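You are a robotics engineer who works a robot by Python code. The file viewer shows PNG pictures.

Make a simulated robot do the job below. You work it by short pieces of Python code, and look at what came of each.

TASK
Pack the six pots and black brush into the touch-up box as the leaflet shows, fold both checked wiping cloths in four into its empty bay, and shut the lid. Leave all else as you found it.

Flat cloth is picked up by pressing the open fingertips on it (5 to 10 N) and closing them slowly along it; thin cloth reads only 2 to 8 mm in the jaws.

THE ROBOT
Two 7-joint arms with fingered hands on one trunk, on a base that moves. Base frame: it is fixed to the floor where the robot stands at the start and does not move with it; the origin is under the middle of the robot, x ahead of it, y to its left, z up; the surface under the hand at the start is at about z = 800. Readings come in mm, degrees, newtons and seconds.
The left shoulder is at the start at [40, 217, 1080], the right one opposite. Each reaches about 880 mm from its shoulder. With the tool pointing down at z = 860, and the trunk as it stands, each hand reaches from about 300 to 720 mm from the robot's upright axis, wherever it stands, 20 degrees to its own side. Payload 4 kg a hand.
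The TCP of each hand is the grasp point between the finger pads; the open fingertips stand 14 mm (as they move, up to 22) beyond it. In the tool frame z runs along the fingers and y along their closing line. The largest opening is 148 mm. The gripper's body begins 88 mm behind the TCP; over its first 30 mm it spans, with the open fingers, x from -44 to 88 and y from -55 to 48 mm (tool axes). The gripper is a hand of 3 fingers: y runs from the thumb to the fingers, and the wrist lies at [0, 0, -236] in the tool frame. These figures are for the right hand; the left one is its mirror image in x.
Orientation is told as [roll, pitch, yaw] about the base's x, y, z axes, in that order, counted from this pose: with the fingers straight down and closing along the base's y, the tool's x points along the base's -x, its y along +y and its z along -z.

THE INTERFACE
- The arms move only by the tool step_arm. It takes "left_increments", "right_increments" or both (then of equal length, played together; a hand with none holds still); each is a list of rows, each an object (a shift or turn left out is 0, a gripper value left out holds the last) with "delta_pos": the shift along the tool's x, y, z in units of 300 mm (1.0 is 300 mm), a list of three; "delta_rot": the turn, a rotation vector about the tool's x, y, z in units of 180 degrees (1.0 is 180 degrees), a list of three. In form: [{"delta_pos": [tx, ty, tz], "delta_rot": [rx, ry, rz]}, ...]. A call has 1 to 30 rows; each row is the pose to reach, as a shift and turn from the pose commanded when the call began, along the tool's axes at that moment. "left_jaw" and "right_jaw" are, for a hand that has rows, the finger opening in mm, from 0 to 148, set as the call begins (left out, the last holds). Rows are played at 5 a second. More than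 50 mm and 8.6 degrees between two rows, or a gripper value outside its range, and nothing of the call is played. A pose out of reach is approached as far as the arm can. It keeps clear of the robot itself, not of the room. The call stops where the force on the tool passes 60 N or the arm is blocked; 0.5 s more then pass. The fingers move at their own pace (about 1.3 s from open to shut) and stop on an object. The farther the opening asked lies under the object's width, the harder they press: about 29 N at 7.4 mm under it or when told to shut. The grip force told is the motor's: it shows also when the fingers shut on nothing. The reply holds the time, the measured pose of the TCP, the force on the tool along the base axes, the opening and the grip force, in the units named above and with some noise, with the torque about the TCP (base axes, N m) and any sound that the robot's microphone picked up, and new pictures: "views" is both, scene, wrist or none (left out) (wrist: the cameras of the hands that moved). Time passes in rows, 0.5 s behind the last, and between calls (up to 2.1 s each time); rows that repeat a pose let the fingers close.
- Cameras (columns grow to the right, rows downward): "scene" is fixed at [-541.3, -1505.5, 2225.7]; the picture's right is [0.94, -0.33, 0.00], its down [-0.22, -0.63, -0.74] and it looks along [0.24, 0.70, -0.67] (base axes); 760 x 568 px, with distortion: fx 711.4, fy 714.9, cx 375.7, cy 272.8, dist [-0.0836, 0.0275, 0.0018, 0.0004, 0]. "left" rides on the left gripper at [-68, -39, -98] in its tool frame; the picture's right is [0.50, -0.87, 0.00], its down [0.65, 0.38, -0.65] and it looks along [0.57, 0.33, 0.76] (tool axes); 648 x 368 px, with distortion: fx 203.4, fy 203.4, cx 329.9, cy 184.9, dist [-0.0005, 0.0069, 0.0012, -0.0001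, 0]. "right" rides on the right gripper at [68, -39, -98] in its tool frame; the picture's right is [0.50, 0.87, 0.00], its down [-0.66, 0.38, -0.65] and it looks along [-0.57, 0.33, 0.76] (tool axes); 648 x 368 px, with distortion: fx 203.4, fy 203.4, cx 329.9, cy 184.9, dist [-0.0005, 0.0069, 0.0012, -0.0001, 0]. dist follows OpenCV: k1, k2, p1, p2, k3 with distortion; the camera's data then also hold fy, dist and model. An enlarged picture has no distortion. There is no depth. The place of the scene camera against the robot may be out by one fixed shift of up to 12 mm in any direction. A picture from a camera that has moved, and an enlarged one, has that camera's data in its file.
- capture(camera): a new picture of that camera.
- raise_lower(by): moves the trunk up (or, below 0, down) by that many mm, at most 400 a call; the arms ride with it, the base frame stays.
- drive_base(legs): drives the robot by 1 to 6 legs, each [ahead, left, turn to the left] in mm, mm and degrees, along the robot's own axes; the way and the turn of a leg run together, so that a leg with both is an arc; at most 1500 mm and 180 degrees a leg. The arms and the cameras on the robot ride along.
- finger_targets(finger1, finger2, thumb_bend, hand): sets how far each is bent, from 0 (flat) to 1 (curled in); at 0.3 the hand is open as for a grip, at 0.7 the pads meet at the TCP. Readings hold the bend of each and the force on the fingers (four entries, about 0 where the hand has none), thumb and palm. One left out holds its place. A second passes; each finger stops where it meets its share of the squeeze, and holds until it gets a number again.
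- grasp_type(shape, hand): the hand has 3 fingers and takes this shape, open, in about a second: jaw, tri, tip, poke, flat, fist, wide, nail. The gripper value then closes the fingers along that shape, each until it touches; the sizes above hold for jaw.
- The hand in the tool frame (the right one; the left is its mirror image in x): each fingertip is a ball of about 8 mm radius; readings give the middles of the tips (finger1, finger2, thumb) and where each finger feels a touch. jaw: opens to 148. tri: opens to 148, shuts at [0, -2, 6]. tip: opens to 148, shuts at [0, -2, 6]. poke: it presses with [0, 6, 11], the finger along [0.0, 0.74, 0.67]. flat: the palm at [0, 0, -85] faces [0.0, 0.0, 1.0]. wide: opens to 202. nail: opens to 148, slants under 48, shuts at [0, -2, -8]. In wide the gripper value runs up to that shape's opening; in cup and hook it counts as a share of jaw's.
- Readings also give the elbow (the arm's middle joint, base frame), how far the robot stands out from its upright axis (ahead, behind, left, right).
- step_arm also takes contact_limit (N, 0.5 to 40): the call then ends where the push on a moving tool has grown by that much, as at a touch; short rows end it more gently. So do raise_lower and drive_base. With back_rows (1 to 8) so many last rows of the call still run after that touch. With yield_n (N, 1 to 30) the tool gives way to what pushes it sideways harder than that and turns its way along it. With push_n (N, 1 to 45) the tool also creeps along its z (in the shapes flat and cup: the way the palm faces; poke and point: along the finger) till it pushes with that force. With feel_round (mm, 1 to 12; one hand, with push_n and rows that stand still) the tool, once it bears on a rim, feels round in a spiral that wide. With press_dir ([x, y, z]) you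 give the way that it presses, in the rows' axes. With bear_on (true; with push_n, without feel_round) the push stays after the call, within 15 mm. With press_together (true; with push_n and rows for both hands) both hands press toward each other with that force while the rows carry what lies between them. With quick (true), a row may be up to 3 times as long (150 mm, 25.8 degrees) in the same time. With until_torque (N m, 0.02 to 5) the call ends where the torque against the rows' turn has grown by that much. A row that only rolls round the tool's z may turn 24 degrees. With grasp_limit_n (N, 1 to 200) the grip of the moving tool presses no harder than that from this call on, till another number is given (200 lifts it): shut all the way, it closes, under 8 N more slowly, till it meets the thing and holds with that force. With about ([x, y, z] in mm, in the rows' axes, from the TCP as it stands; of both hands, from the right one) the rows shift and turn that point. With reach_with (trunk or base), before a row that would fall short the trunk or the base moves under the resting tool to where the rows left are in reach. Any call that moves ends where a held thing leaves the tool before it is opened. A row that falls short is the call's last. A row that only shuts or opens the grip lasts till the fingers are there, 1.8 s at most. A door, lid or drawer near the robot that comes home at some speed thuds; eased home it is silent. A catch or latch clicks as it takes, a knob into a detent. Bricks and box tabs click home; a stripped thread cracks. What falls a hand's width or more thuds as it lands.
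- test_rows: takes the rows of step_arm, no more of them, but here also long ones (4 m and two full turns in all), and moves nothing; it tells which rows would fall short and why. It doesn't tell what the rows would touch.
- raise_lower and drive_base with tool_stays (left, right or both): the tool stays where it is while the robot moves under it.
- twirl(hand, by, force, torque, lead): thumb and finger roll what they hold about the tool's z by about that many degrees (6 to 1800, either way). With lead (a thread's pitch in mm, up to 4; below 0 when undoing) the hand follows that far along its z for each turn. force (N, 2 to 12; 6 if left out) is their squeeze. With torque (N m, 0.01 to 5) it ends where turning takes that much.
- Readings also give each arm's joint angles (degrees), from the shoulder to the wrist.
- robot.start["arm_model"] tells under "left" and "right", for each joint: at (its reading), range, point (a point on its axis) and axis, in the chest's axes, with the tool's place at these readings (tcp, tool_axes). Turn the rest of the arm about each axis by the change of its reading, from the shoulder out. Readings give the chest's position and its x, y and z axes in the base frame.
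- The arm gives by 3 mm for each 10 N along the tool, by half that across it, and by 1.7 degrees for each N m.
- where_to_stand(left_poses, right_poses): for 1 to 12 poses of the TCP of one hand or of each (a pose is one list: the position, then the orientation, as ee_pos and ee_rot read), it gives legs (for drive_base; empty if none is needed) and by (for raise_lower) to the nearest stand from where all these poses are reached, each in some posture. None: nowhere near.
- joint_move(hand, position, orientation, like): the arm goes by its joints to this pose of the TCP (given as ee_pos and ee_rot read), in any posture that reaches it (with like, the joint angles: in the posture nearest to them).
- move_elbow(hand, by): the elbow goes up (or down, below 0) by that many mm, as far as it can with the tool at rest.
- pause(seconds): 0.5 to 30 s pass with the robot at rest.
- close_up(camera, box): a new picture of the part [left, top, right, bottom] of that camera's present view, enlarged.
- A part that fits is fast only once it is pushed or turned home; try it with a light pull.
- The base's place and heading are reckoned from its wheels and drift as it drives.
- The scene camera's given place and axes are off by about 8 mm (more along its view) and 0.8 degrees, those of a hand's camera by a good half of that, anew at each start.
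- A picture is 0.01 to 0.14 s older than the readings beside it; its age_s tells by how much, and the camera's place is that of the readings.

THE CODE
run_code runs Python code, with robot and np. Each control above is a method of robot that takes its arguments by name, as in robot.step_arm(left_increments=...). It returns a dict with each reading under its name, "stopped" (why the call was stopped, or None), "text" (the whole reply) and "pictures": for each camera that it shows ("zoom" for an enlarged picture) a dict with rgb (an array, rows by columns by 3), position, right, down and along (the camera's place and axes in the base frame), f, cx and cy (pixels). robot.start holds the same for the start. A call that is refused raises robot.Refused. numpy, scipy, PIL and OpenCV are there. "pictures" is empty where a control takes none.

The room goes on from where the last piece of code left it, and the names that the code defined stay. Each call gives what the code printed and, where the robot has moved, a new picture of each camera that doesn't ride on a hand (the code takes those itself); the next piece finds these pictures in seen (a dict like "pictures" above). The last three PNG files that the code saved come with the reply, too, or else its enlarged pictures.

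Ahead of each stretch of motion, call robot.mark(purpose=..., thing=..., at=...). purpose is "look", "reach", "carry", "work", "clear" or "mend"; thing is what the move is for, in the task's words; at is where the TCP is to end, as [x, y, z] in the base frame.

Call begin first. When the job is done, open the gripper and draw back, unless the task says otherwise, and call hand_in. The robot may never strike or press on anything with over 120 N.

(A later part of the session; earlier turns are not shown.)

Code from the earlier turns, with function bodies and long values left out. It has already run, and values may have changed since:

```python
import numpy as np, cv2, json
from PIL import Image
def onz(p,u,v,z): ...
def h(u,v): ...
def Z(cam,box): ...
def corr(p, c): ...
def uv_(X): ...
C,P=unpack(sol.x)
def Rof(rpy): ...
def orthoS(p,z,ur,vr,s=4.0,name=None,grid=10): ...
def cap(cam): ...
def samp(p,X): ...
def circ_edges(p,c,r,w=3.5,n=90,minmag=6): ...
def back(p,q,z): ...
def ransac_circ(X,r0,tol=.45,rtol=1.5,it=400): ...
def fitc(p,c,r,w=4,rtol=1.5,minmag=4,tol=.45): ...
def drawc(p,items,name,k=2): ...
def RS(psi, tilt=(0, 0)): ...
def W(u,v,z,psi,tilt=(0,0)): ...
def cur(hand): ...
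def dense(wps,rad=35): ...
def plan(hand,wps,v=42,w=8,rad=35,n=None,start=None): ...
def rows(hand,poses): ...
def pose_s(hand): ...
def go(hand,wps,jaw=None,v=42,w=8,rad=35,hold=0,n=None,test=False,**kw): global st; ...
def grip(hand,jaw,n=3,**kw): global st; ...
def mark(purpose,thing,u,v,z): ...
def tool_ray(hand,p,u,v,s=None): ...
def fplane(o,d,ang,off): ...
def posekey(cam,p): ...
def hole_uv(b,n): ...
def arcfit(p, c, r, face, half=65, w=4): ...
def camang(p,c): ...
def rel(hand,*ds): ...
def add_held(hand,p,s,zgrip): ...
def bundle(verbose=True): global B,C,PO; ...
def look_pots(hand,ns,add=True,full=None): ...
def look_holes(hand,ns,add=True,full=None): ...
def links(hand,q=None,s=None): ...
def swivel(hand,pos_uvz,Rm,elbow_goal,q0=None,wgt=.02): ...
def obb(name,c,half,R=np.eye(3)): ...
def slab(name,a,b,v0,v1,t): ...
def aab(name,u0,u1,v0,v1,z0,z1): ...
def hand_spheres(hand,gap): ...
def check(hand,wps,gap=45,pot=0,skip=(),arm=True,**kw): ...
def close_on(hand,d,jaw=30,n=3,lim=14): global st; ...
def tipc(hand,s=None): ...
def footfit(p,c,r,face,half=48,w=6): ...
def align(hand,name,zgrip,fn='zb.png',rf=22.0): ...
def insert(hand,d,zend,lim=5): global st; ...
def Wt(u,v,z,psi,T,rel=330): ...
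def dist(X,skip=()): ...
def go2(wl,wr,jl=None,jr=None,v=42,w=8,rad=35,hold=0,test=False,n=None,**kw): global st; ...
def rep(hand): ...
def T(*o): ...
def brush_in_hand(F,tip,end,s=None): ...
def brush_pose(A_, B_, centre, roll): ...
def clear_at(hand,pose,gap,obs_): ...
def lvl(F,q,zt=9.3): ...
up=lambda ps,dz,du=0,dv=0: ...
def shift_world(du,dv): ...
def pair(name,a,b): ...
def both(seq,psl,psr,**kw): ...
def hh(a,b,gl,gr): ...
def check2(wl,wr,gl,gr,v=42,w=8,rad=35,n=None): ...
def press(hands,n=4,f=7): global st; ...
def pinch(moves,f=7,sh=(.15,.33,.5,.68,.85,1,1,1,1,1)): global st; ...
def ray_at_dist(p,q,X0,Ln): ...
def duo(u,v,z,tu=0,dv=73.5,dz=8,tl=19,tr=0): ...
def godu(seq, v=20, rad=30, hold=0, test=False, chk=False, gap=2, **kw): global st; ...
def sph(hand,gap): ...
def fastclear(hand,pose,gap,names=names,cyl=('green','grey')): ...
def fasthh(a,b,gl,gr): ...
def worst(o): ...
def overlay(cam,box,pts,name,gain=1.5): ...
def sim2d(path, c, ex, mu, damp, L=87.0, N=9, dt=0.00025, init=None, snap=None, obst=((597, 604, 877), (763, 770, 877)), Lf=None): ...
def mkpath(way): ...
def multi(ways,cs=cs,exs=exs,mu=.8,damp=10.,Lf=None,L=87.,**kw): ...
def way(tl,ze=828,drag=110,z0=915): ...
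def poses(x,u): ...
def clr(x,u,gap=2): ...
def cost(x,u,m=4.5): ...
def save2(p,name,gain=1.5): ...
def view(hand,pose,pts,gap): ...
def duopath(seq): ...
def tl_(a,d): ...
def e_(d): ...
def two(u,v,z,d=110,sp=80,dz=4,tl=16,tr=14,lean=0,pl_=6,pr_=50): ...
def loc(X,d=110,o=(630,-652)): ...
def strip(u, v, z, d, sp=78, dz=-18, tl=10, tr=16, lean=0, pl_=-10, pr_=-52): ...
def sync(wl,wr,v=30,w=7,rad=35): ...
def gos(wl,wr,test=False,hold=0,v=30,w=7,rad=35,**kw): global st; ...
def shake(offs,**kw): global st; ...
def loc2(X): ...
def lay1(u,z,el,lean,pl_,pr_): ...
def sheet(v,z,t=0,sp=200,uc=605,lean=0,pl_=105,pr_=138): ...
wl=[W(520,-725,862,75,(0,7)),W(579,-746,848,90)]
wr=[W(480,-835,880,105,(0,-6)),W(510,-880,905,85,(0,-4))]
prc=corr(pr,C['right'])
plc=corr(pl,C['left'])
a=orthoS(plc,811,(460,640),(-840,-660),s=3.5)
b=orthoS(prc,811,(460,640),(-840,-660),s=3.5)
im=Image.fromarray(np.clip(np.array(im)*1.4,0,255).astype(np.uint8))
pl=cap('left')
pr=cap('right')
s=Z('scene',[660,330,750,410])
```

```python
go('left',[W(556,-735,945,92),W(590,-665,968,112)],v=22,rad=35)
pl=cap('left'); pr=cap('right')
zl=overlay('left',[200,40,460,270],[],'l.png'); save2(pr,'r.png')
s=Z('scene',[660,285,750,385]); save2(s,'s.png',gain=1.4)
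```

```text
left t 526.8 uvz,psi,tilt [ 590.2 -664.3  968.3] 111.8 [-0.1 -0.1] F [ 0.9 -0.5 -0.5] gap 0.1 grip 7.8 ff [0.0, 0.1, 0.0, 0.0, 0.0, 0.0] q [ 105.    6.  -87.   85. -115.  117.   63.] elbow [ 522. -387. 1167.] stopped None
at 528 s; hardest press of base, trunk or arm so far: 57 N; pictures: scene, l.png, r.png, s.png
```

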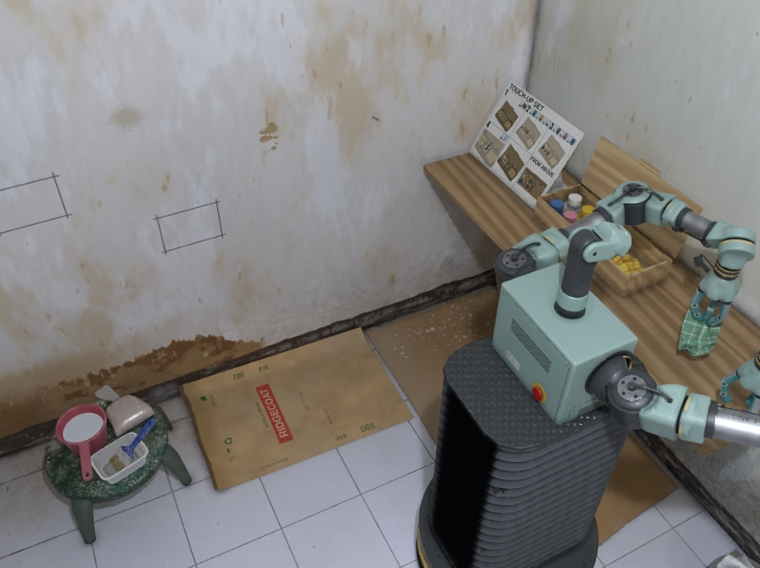

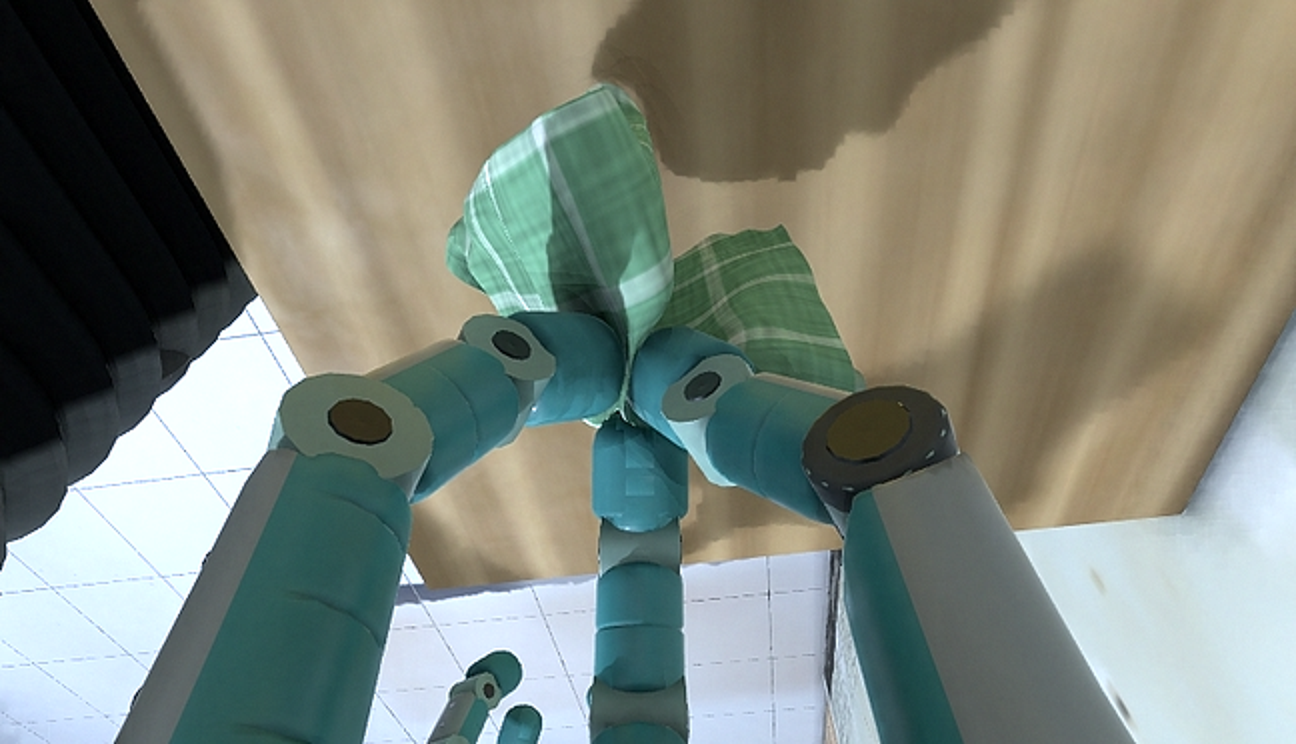

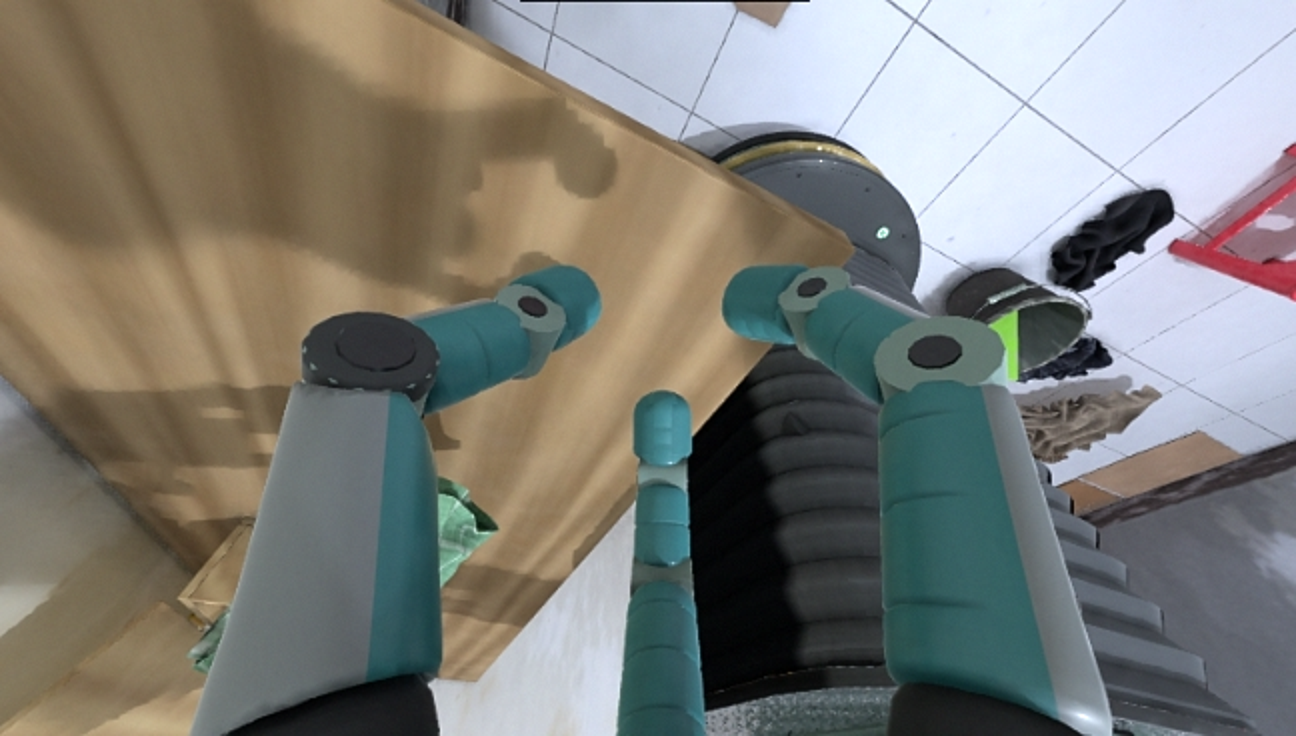

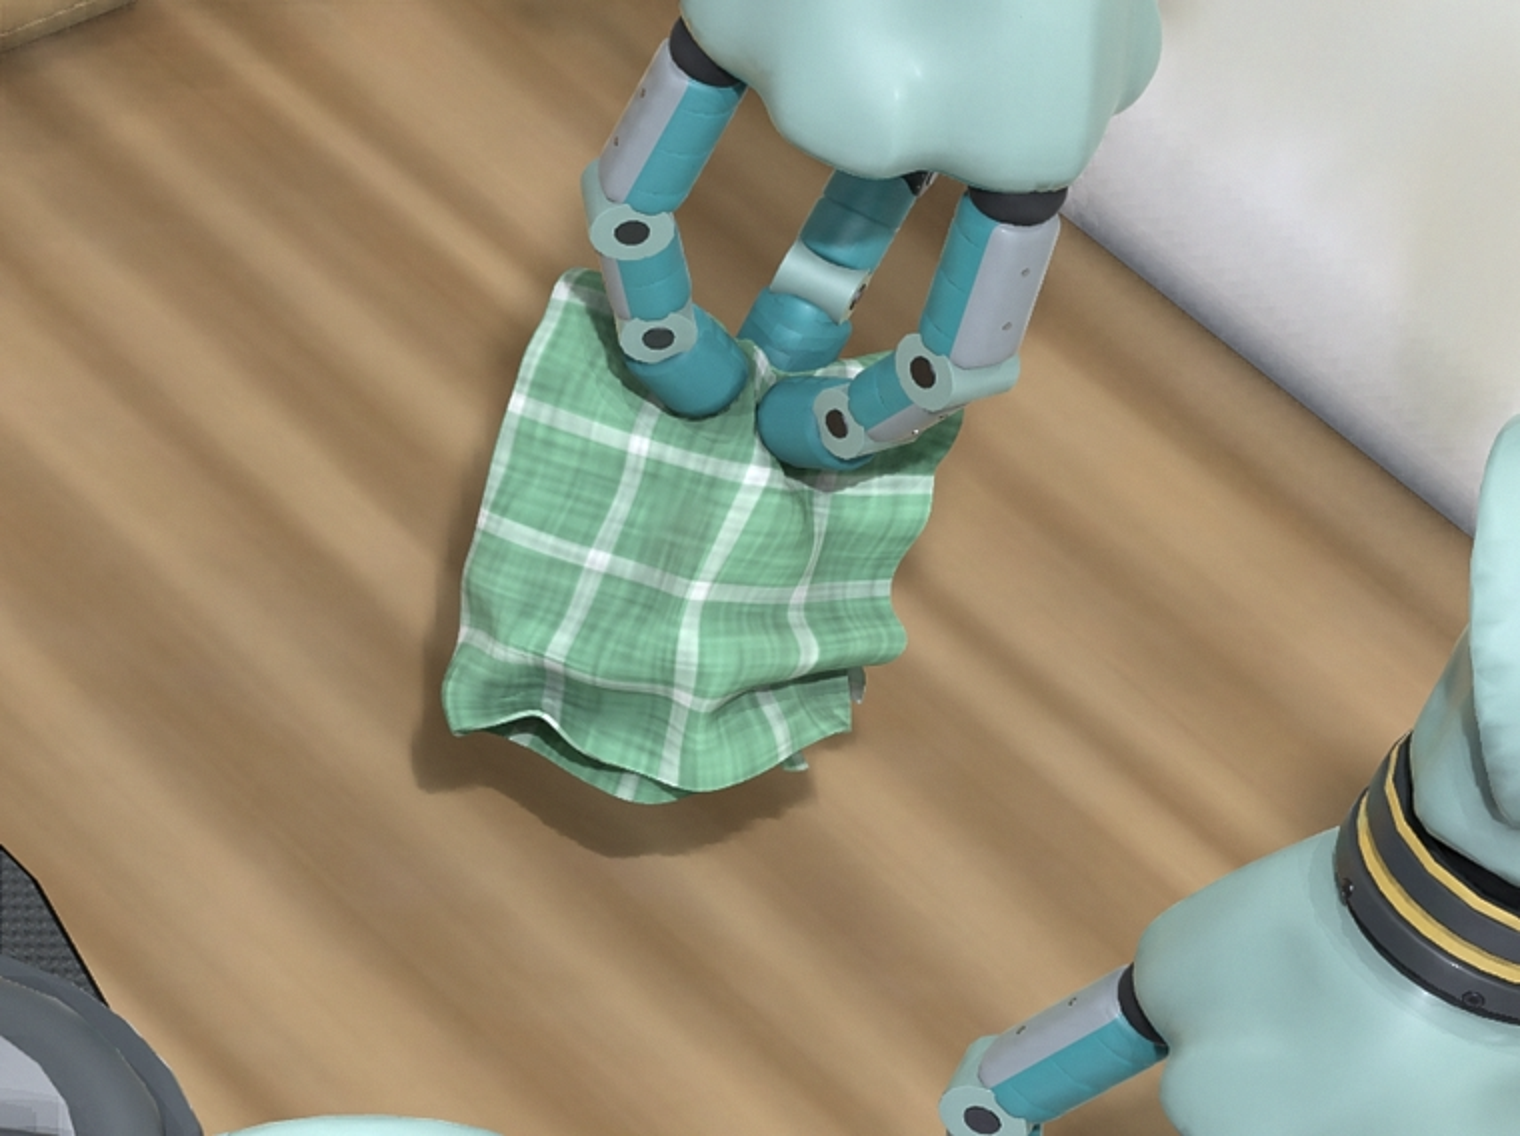

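```python
p1=[W(645,-560,968,145),W(678,-455,955,172),W(681,-400,945,180,(0,4))]
check('left',p1+[W(681,-338,903,180,(0,5)),W(681,-312,877,180,(0,-1)),W(682,-288,857,180,(0,-9)),W(682,-264,849,180,(0,-16))],gap=6,v=26,rad=35)
go('left',p1,v=26,rad=35)
pl=cap('left'); save2(pl,'l.png')
s=Z('scene',[590,205,700,315]); save2(s,'s.png',gain=1.4)
```

```text
20 rows; [(('finger', 'divider'), (np.float64(15.5), array([ 682., -264.,  849.]))), (('finger', 'front'), (np.float64(26.4), array([ 682., -264.,  849.]))), (('finger', 'rightw'), (np.float64(29.8), array([ 681., -344.,  906.])))]
 q min [  99.    7. -103.   85. -133.   99.   71.    0.] 
 q max [ 117.   46. -101.   88.  -94.  114.  102.    0.] 
 q end [  99.   45. -103.   87. -133.  114.   94.    0.] elbow [ 455. -170. 1107.]
left t 530.7 uvz,psi,tilt [ 680.9 -399.6  943.9] 179.8 [0.1 4.1] F [ 1.   0.1 -1.2] gap 0.1 grip 7.6 ff [0.0, 0.0, 0.0, 0.0, 0.0, 0.0] q [  99.   37.  -86.   82. -122.  120.   95.] elbow [ 475. -196. 1123.] stopped None
at 531 s; hardest press of base, trunk or arm so far: 57 N; pictures: scene, l.png, s.png
```

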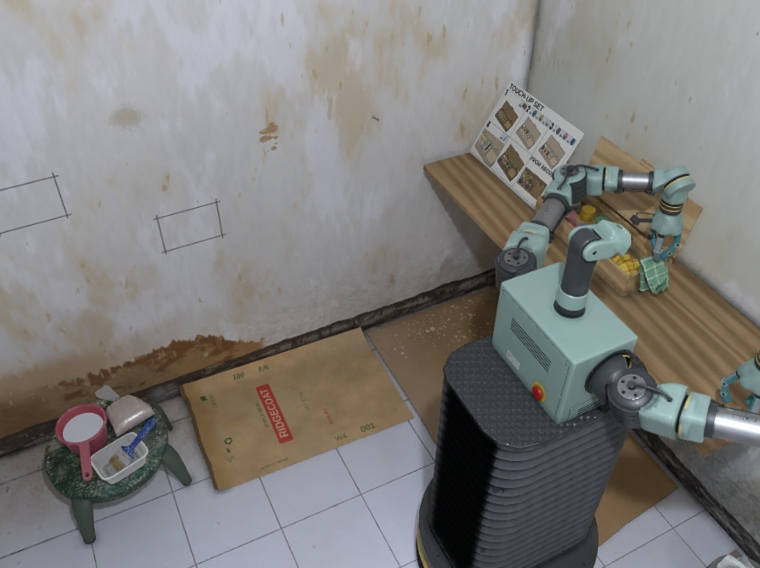

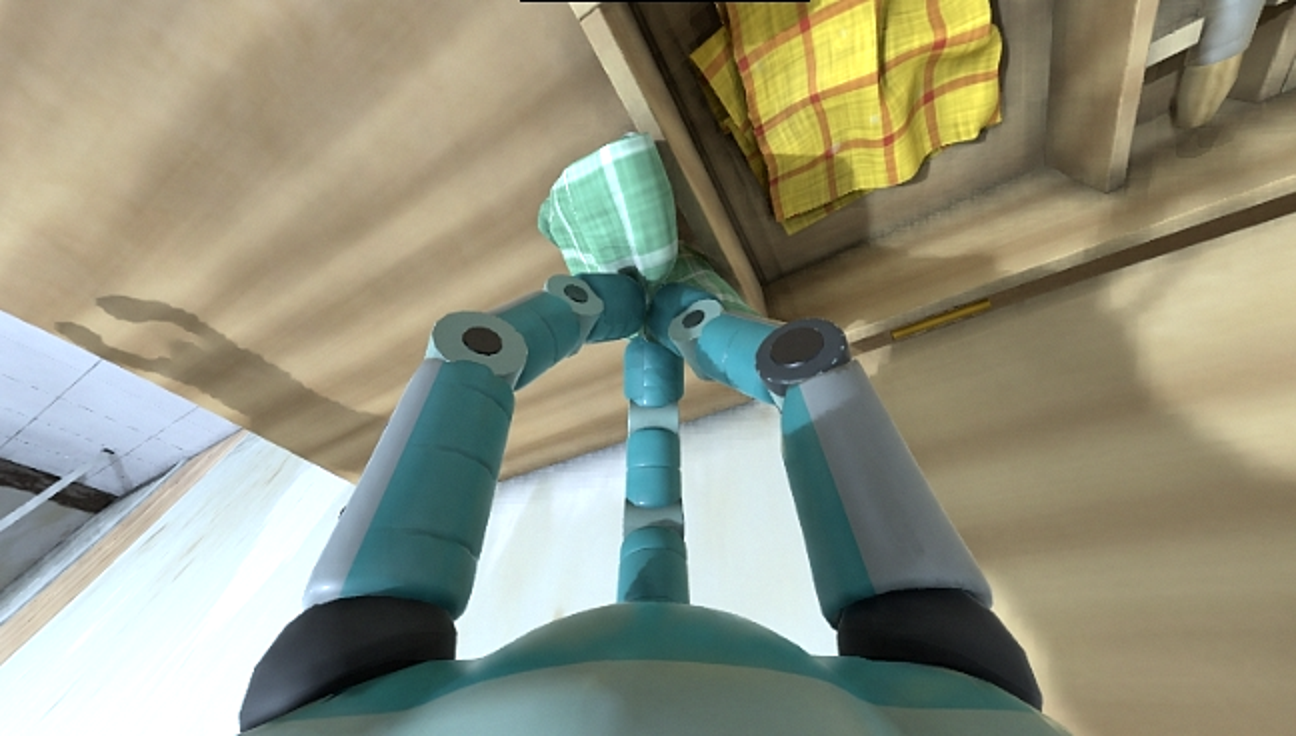

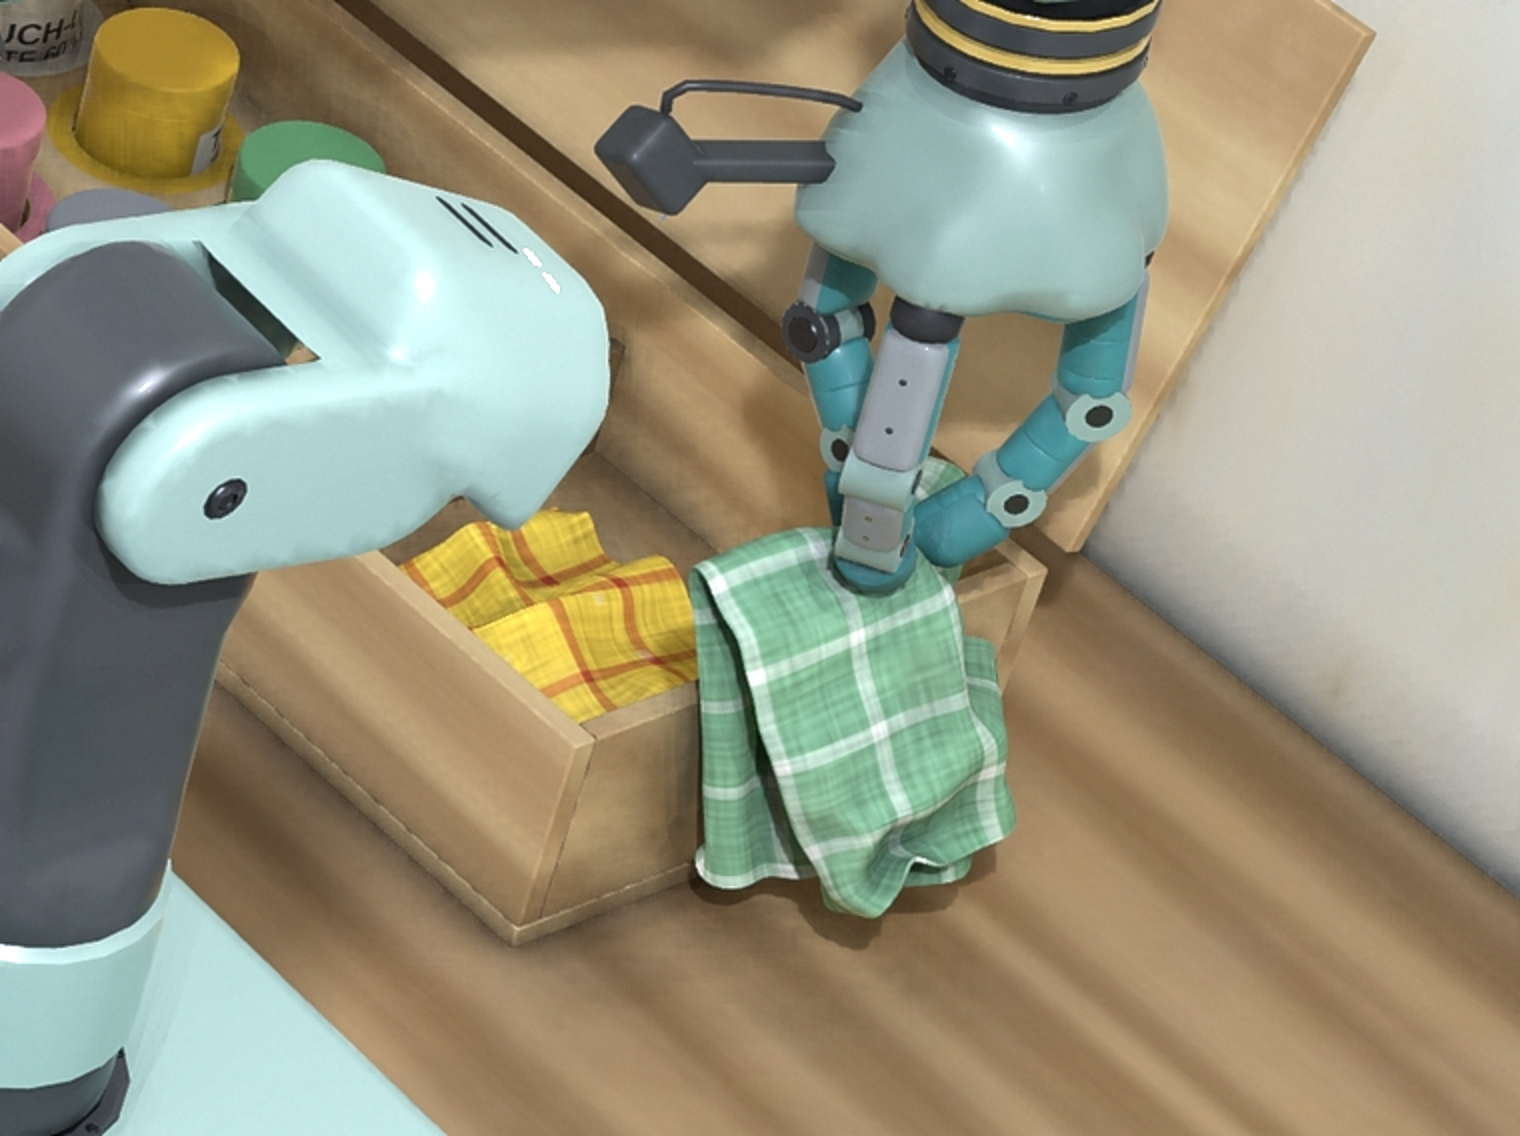

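```python
go('left',[W(681,-380,938,180,(0,5)),W(681,-338,903,180,(0,5)),W(681,-312,878,180,(0,-1))],v=14,rad=25)
pl=cap('left'); zl=overlay('left',[200,20,480,240],[],'l.png')
s=Z('scene',[590,215,690,305]); save2(s,'s.png',gain=1.4)
```

```text
left t 533.3 uvz,psi,tilt [ 681.8 -312.   879.1] 179.8 [-0.2 -0.8] F [-0.7  0.3  0.3] gap 0.1 grip 8.0 ff [0.0, 0.0, 0.1, 0.1, 0.0, 0.0] q [  94.   45.  -90.   83. -126.  114.   90.] elbow [ 447. -159. 1090.] stopped None
at 533 s; hardest press of base, trunk or arm so far: 57 N; pictures: scene, l.png, s.png
```

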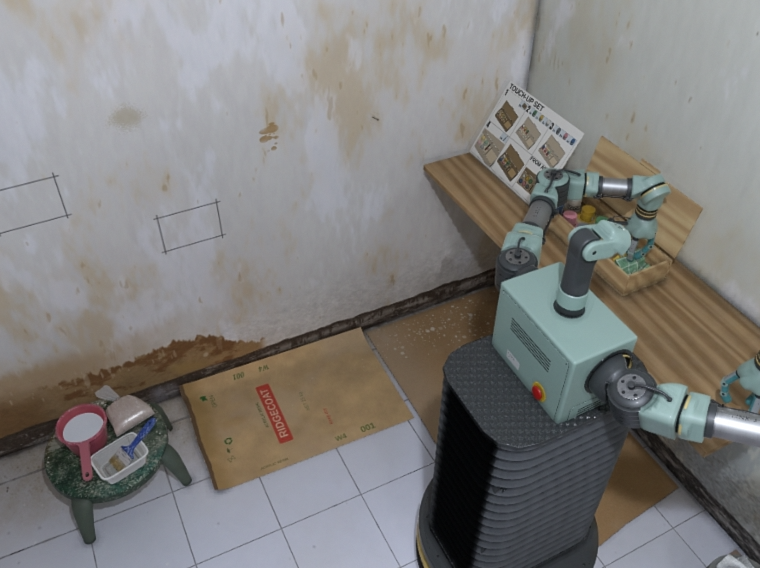

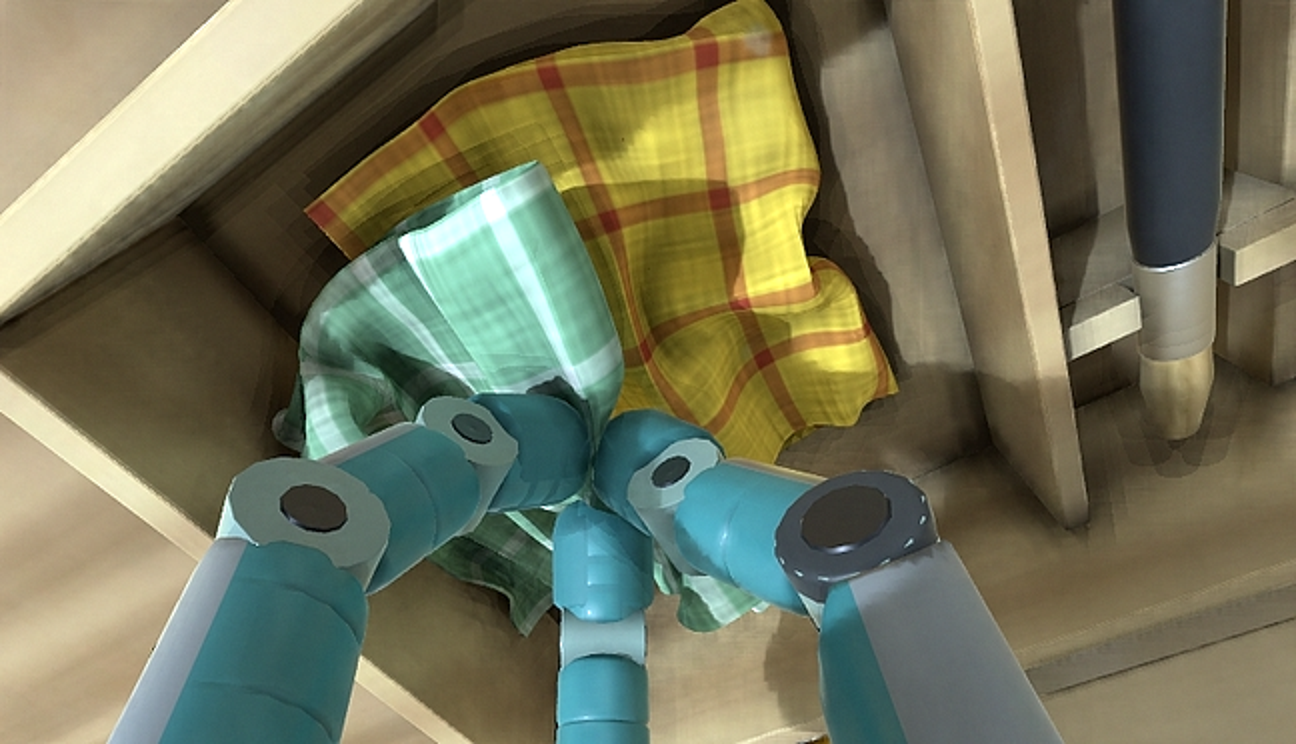

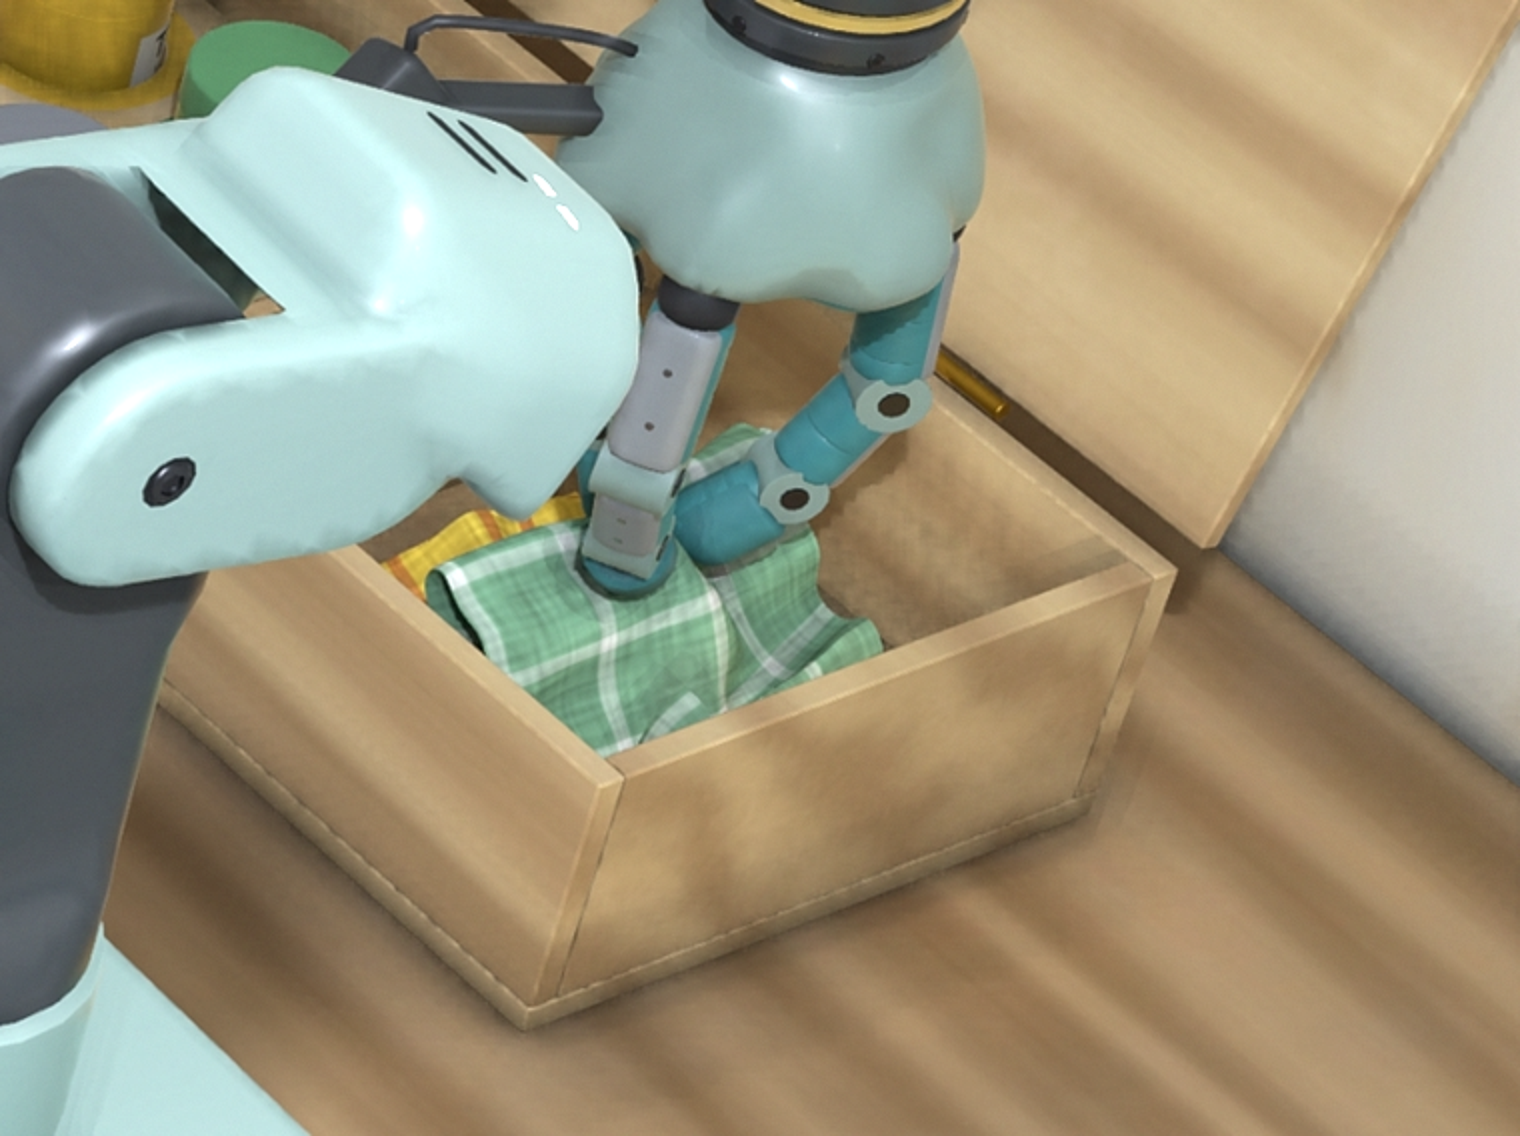

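```python
go('left',[W(682,-290,860,180,(0,-9)),W(682,-270,848,180,(0,-16))],v=12,w=5,rad=20)
zl=overlay('left',[200,20,480,260],[],'l.png')
s=Z('scene',[590,215,690,305]); save2(s,'s.png',gain=1.4)
```

```text
left t 535.3 uvz,psi,tilt [ 681.1 -269.6  846.8] -179.7 [  0.3 -16. ] F [ 0.2  0.3 -1.2] gap 0.1 grip 7.9 ff [0.1, 0.0, 0.0, 0.0, 0.0, 0.0] q [  95.   42. -100.   83. -136.  116.   92.] elbow [ 459. -169. 1095.] stopped None
at 535 s; hardest press of base, trunk or arm so far: 57 N; pictures: scene, l.png, s.png
```

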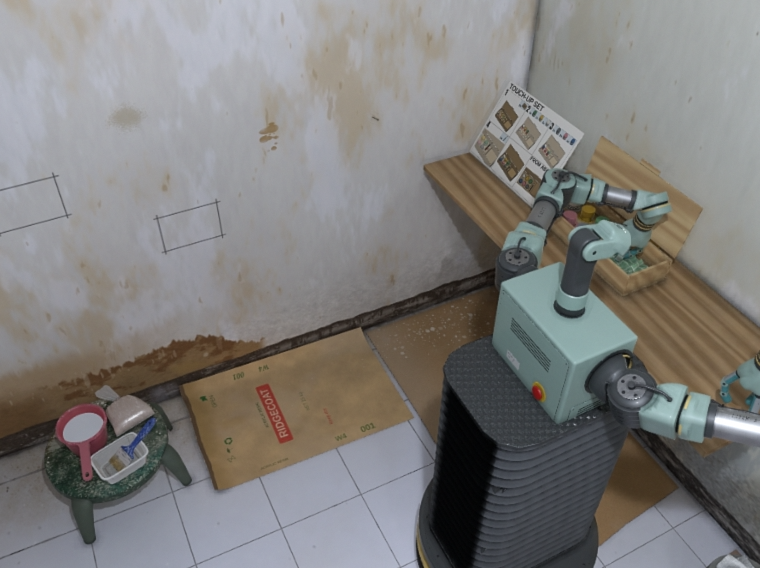

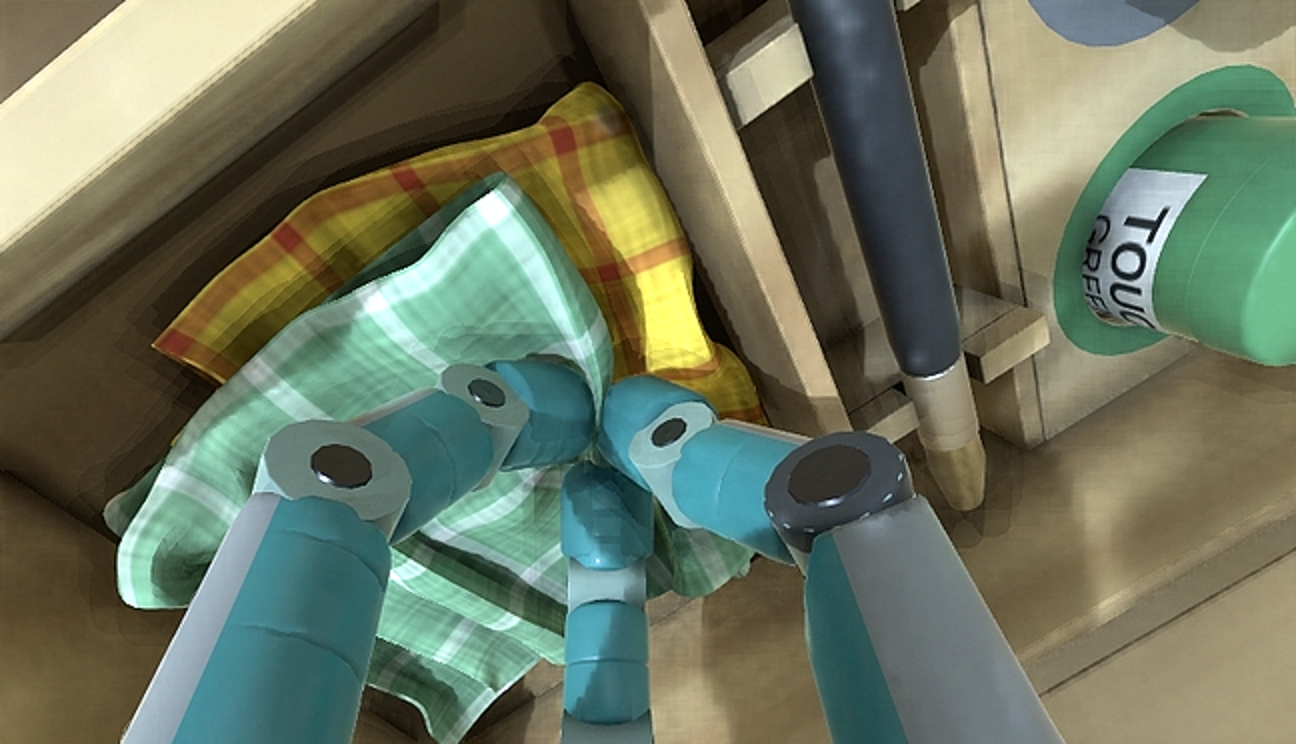

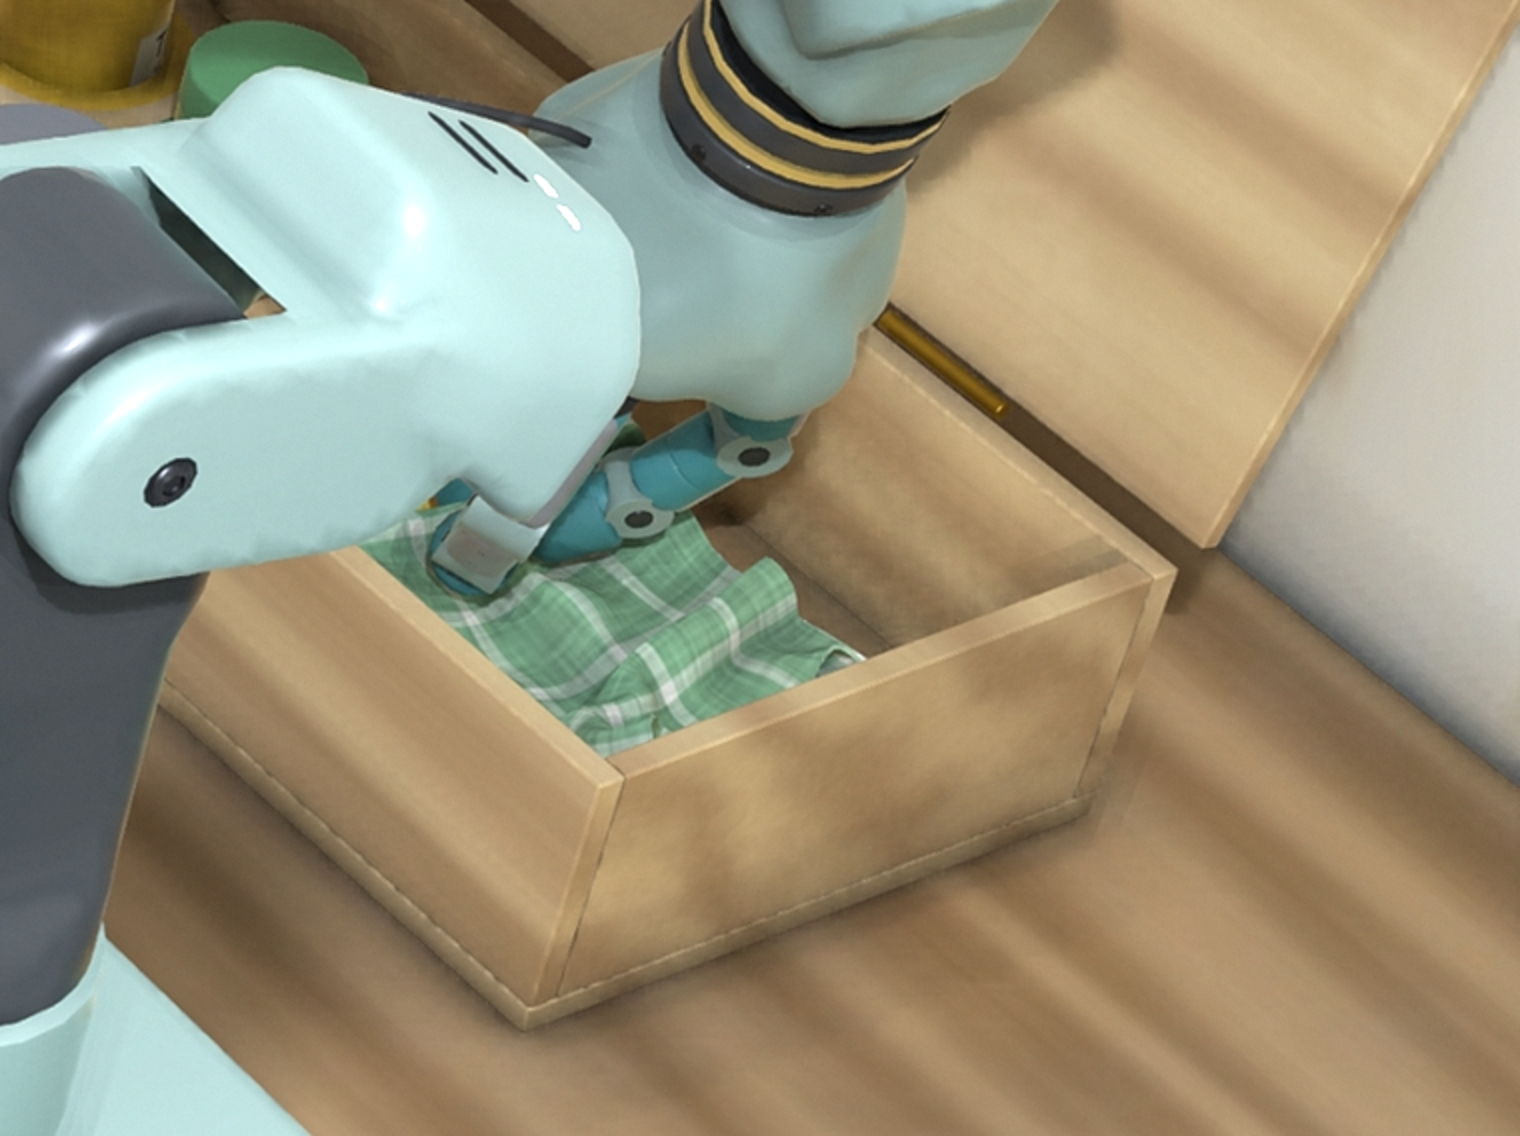

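```python
for nme,q,zs in [('y crease',(590,85),(812,822)),('y hem',(153,347),(809,816)),('g crease front',(503,175),(835,845)),('g end front top',(120,600),(820,830,840)),('g end front low',(105,520),(810,820)),('g corner',(435,742),(820,830)),('g crease back',(750,565),(835,845,855))]:
    print(nme,[uv_(onz(zl,*h(*q),z)).round() for z in zs])
for g in (27,):
    print(fastclear('left',cur('left'),g))
```

```text
y crease [array([ 629., -232.,  812.]), array([ 628., -234.,  822.])]
y hem [array([ 620., -333.,  809.]), array([ 620., -329.,  816.])]
g crease front [array([ 629., -256.,  835.]), array([ 628., -256.,  845.])]
g end front top [array([ 654., -379.,  820.]), array([ 651., -370.,  830.]), array([ 648., -361.,  840.])]
g end front low [array([ 640., -372.,  810.]), array([ 639., -364.,  820.])]
g corner [array([ 744., -364.,  820.]), array([ 734., -357.,  830.])]
g crease back [array([ 737., -255.,  835.]), array([ 727., -256.,  845.]), array([ 717., -256.,  855.])]
{'front': 19.495916760916824, 'back': 26.71768698017393, 'rightw': 61.3450724417834, 'divider': 11.65371948743719, 'lid': 35.804240656656134, 'brush': 32.45265946779162, 'crF2': 36.88988182165833, 'crB2': 33.83489446415807, 'green': 86.10685584368676, 'grey': 83.89259777619459}
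at 535 s; hardest press of base, trunk or arm so far: 57 N; pictures: none, as the robot has not moved
```

```python
plc=corr(pl,C['left']); p2=corr(cap('left'),C['left'])
a=orthoS(plc,814,(595,770),(-390,-215),s=3.6); b=orthoS(p2,814,(595,770),(-390,-215),s=3.6)
im=Image.new('RGB',(a.width*2,a.height)); im.paste(a,(0,0)); im.paste(b,(a.width,0)); im=Image.fromarray(np.clip(np.array(im)*1.4,0,255).astype(np.uint8)); im.save('o.png')
```

```text
at 535 s; hardest press of base, trunk or arm so far: 57 N; pictures: o.png
```

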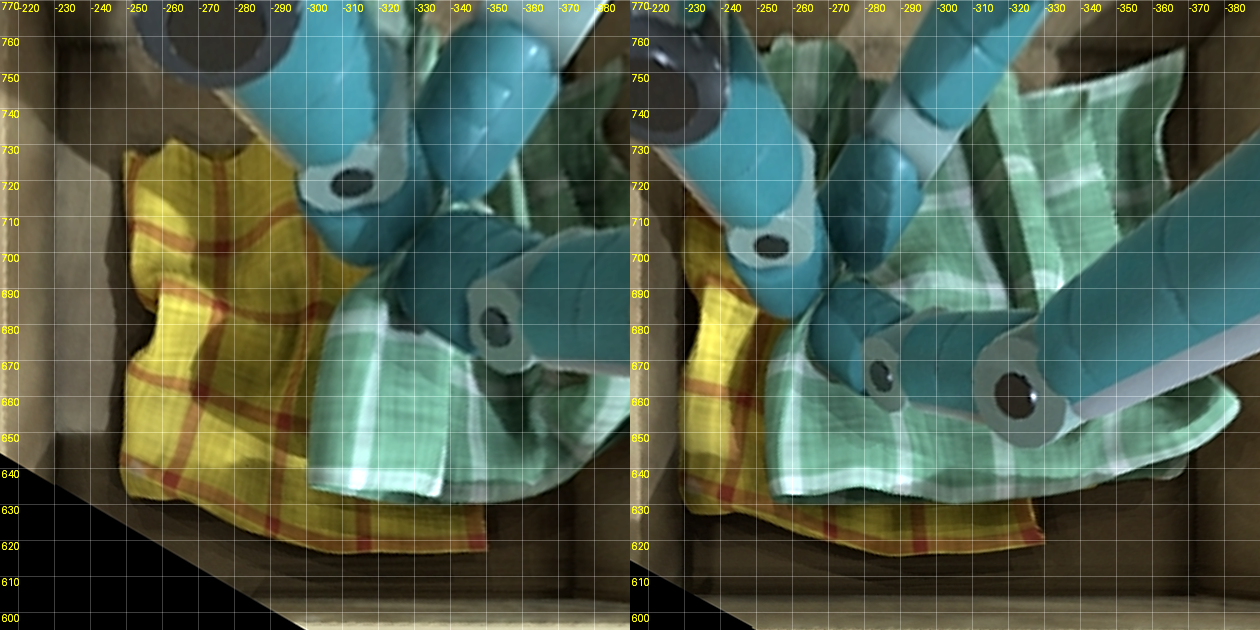

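```python
mark('clear','green checked wiping cloth',668,-300,935)
go('left',[W(682,-270,846,180,(0,-16))],jaw=29,n=1,hold=2)
go('left',[W(681,-279,878,180,(0,-12)),W(672,-300,930,168,(-3,-4))],v=18,rad=20)
pl=cap('left'); zl=overlay('left',[190,30,470,250],[],'l.png')
p2=corr(pl,C['left']); b=orthoS(p2,828,(595,775),(-390,-215),s=4.5); Image.fromarray(np.clip(np.array(b)*1.4,0,255).astype(np.uint8)).save('o.png')
s=Z('scene',[590,215,690,305]); save2(s,'s.png',gain=1.4)
```

```text
left t 536.2 uvz,psi,tilt [ 682.6 -270.3  845.2] -179.7 [  0.3 -16. ] F [0.4 0.  0.2] gap 30.8 grip 0.1 ff [0.0, 0.0, 0.0, 0.1, 0.0, 0.0] q [  95.   42. -100.   83. -136.  116.   92.] elbow [ 459. -169. 1095.] stopped None
left t 538.4 uvz,psi,tilt [ 669.9 -300.9  931.3] 167.6 [-3.4 -3.7] F [0.1 0.3 0.1] gap 30.4 grip 0.2 ff [0.0, 0.0, 0.0, 0.0, 0.1, 0.0] q [ 102.   47.  -94.   88. -126.  118.   79.] elbow [ 433. -149. 1129.] stopped None
at 538 s; hardest press of base, trunk or arm so far: 57 N; pictures: scene, l.png, o.png, s.png
```

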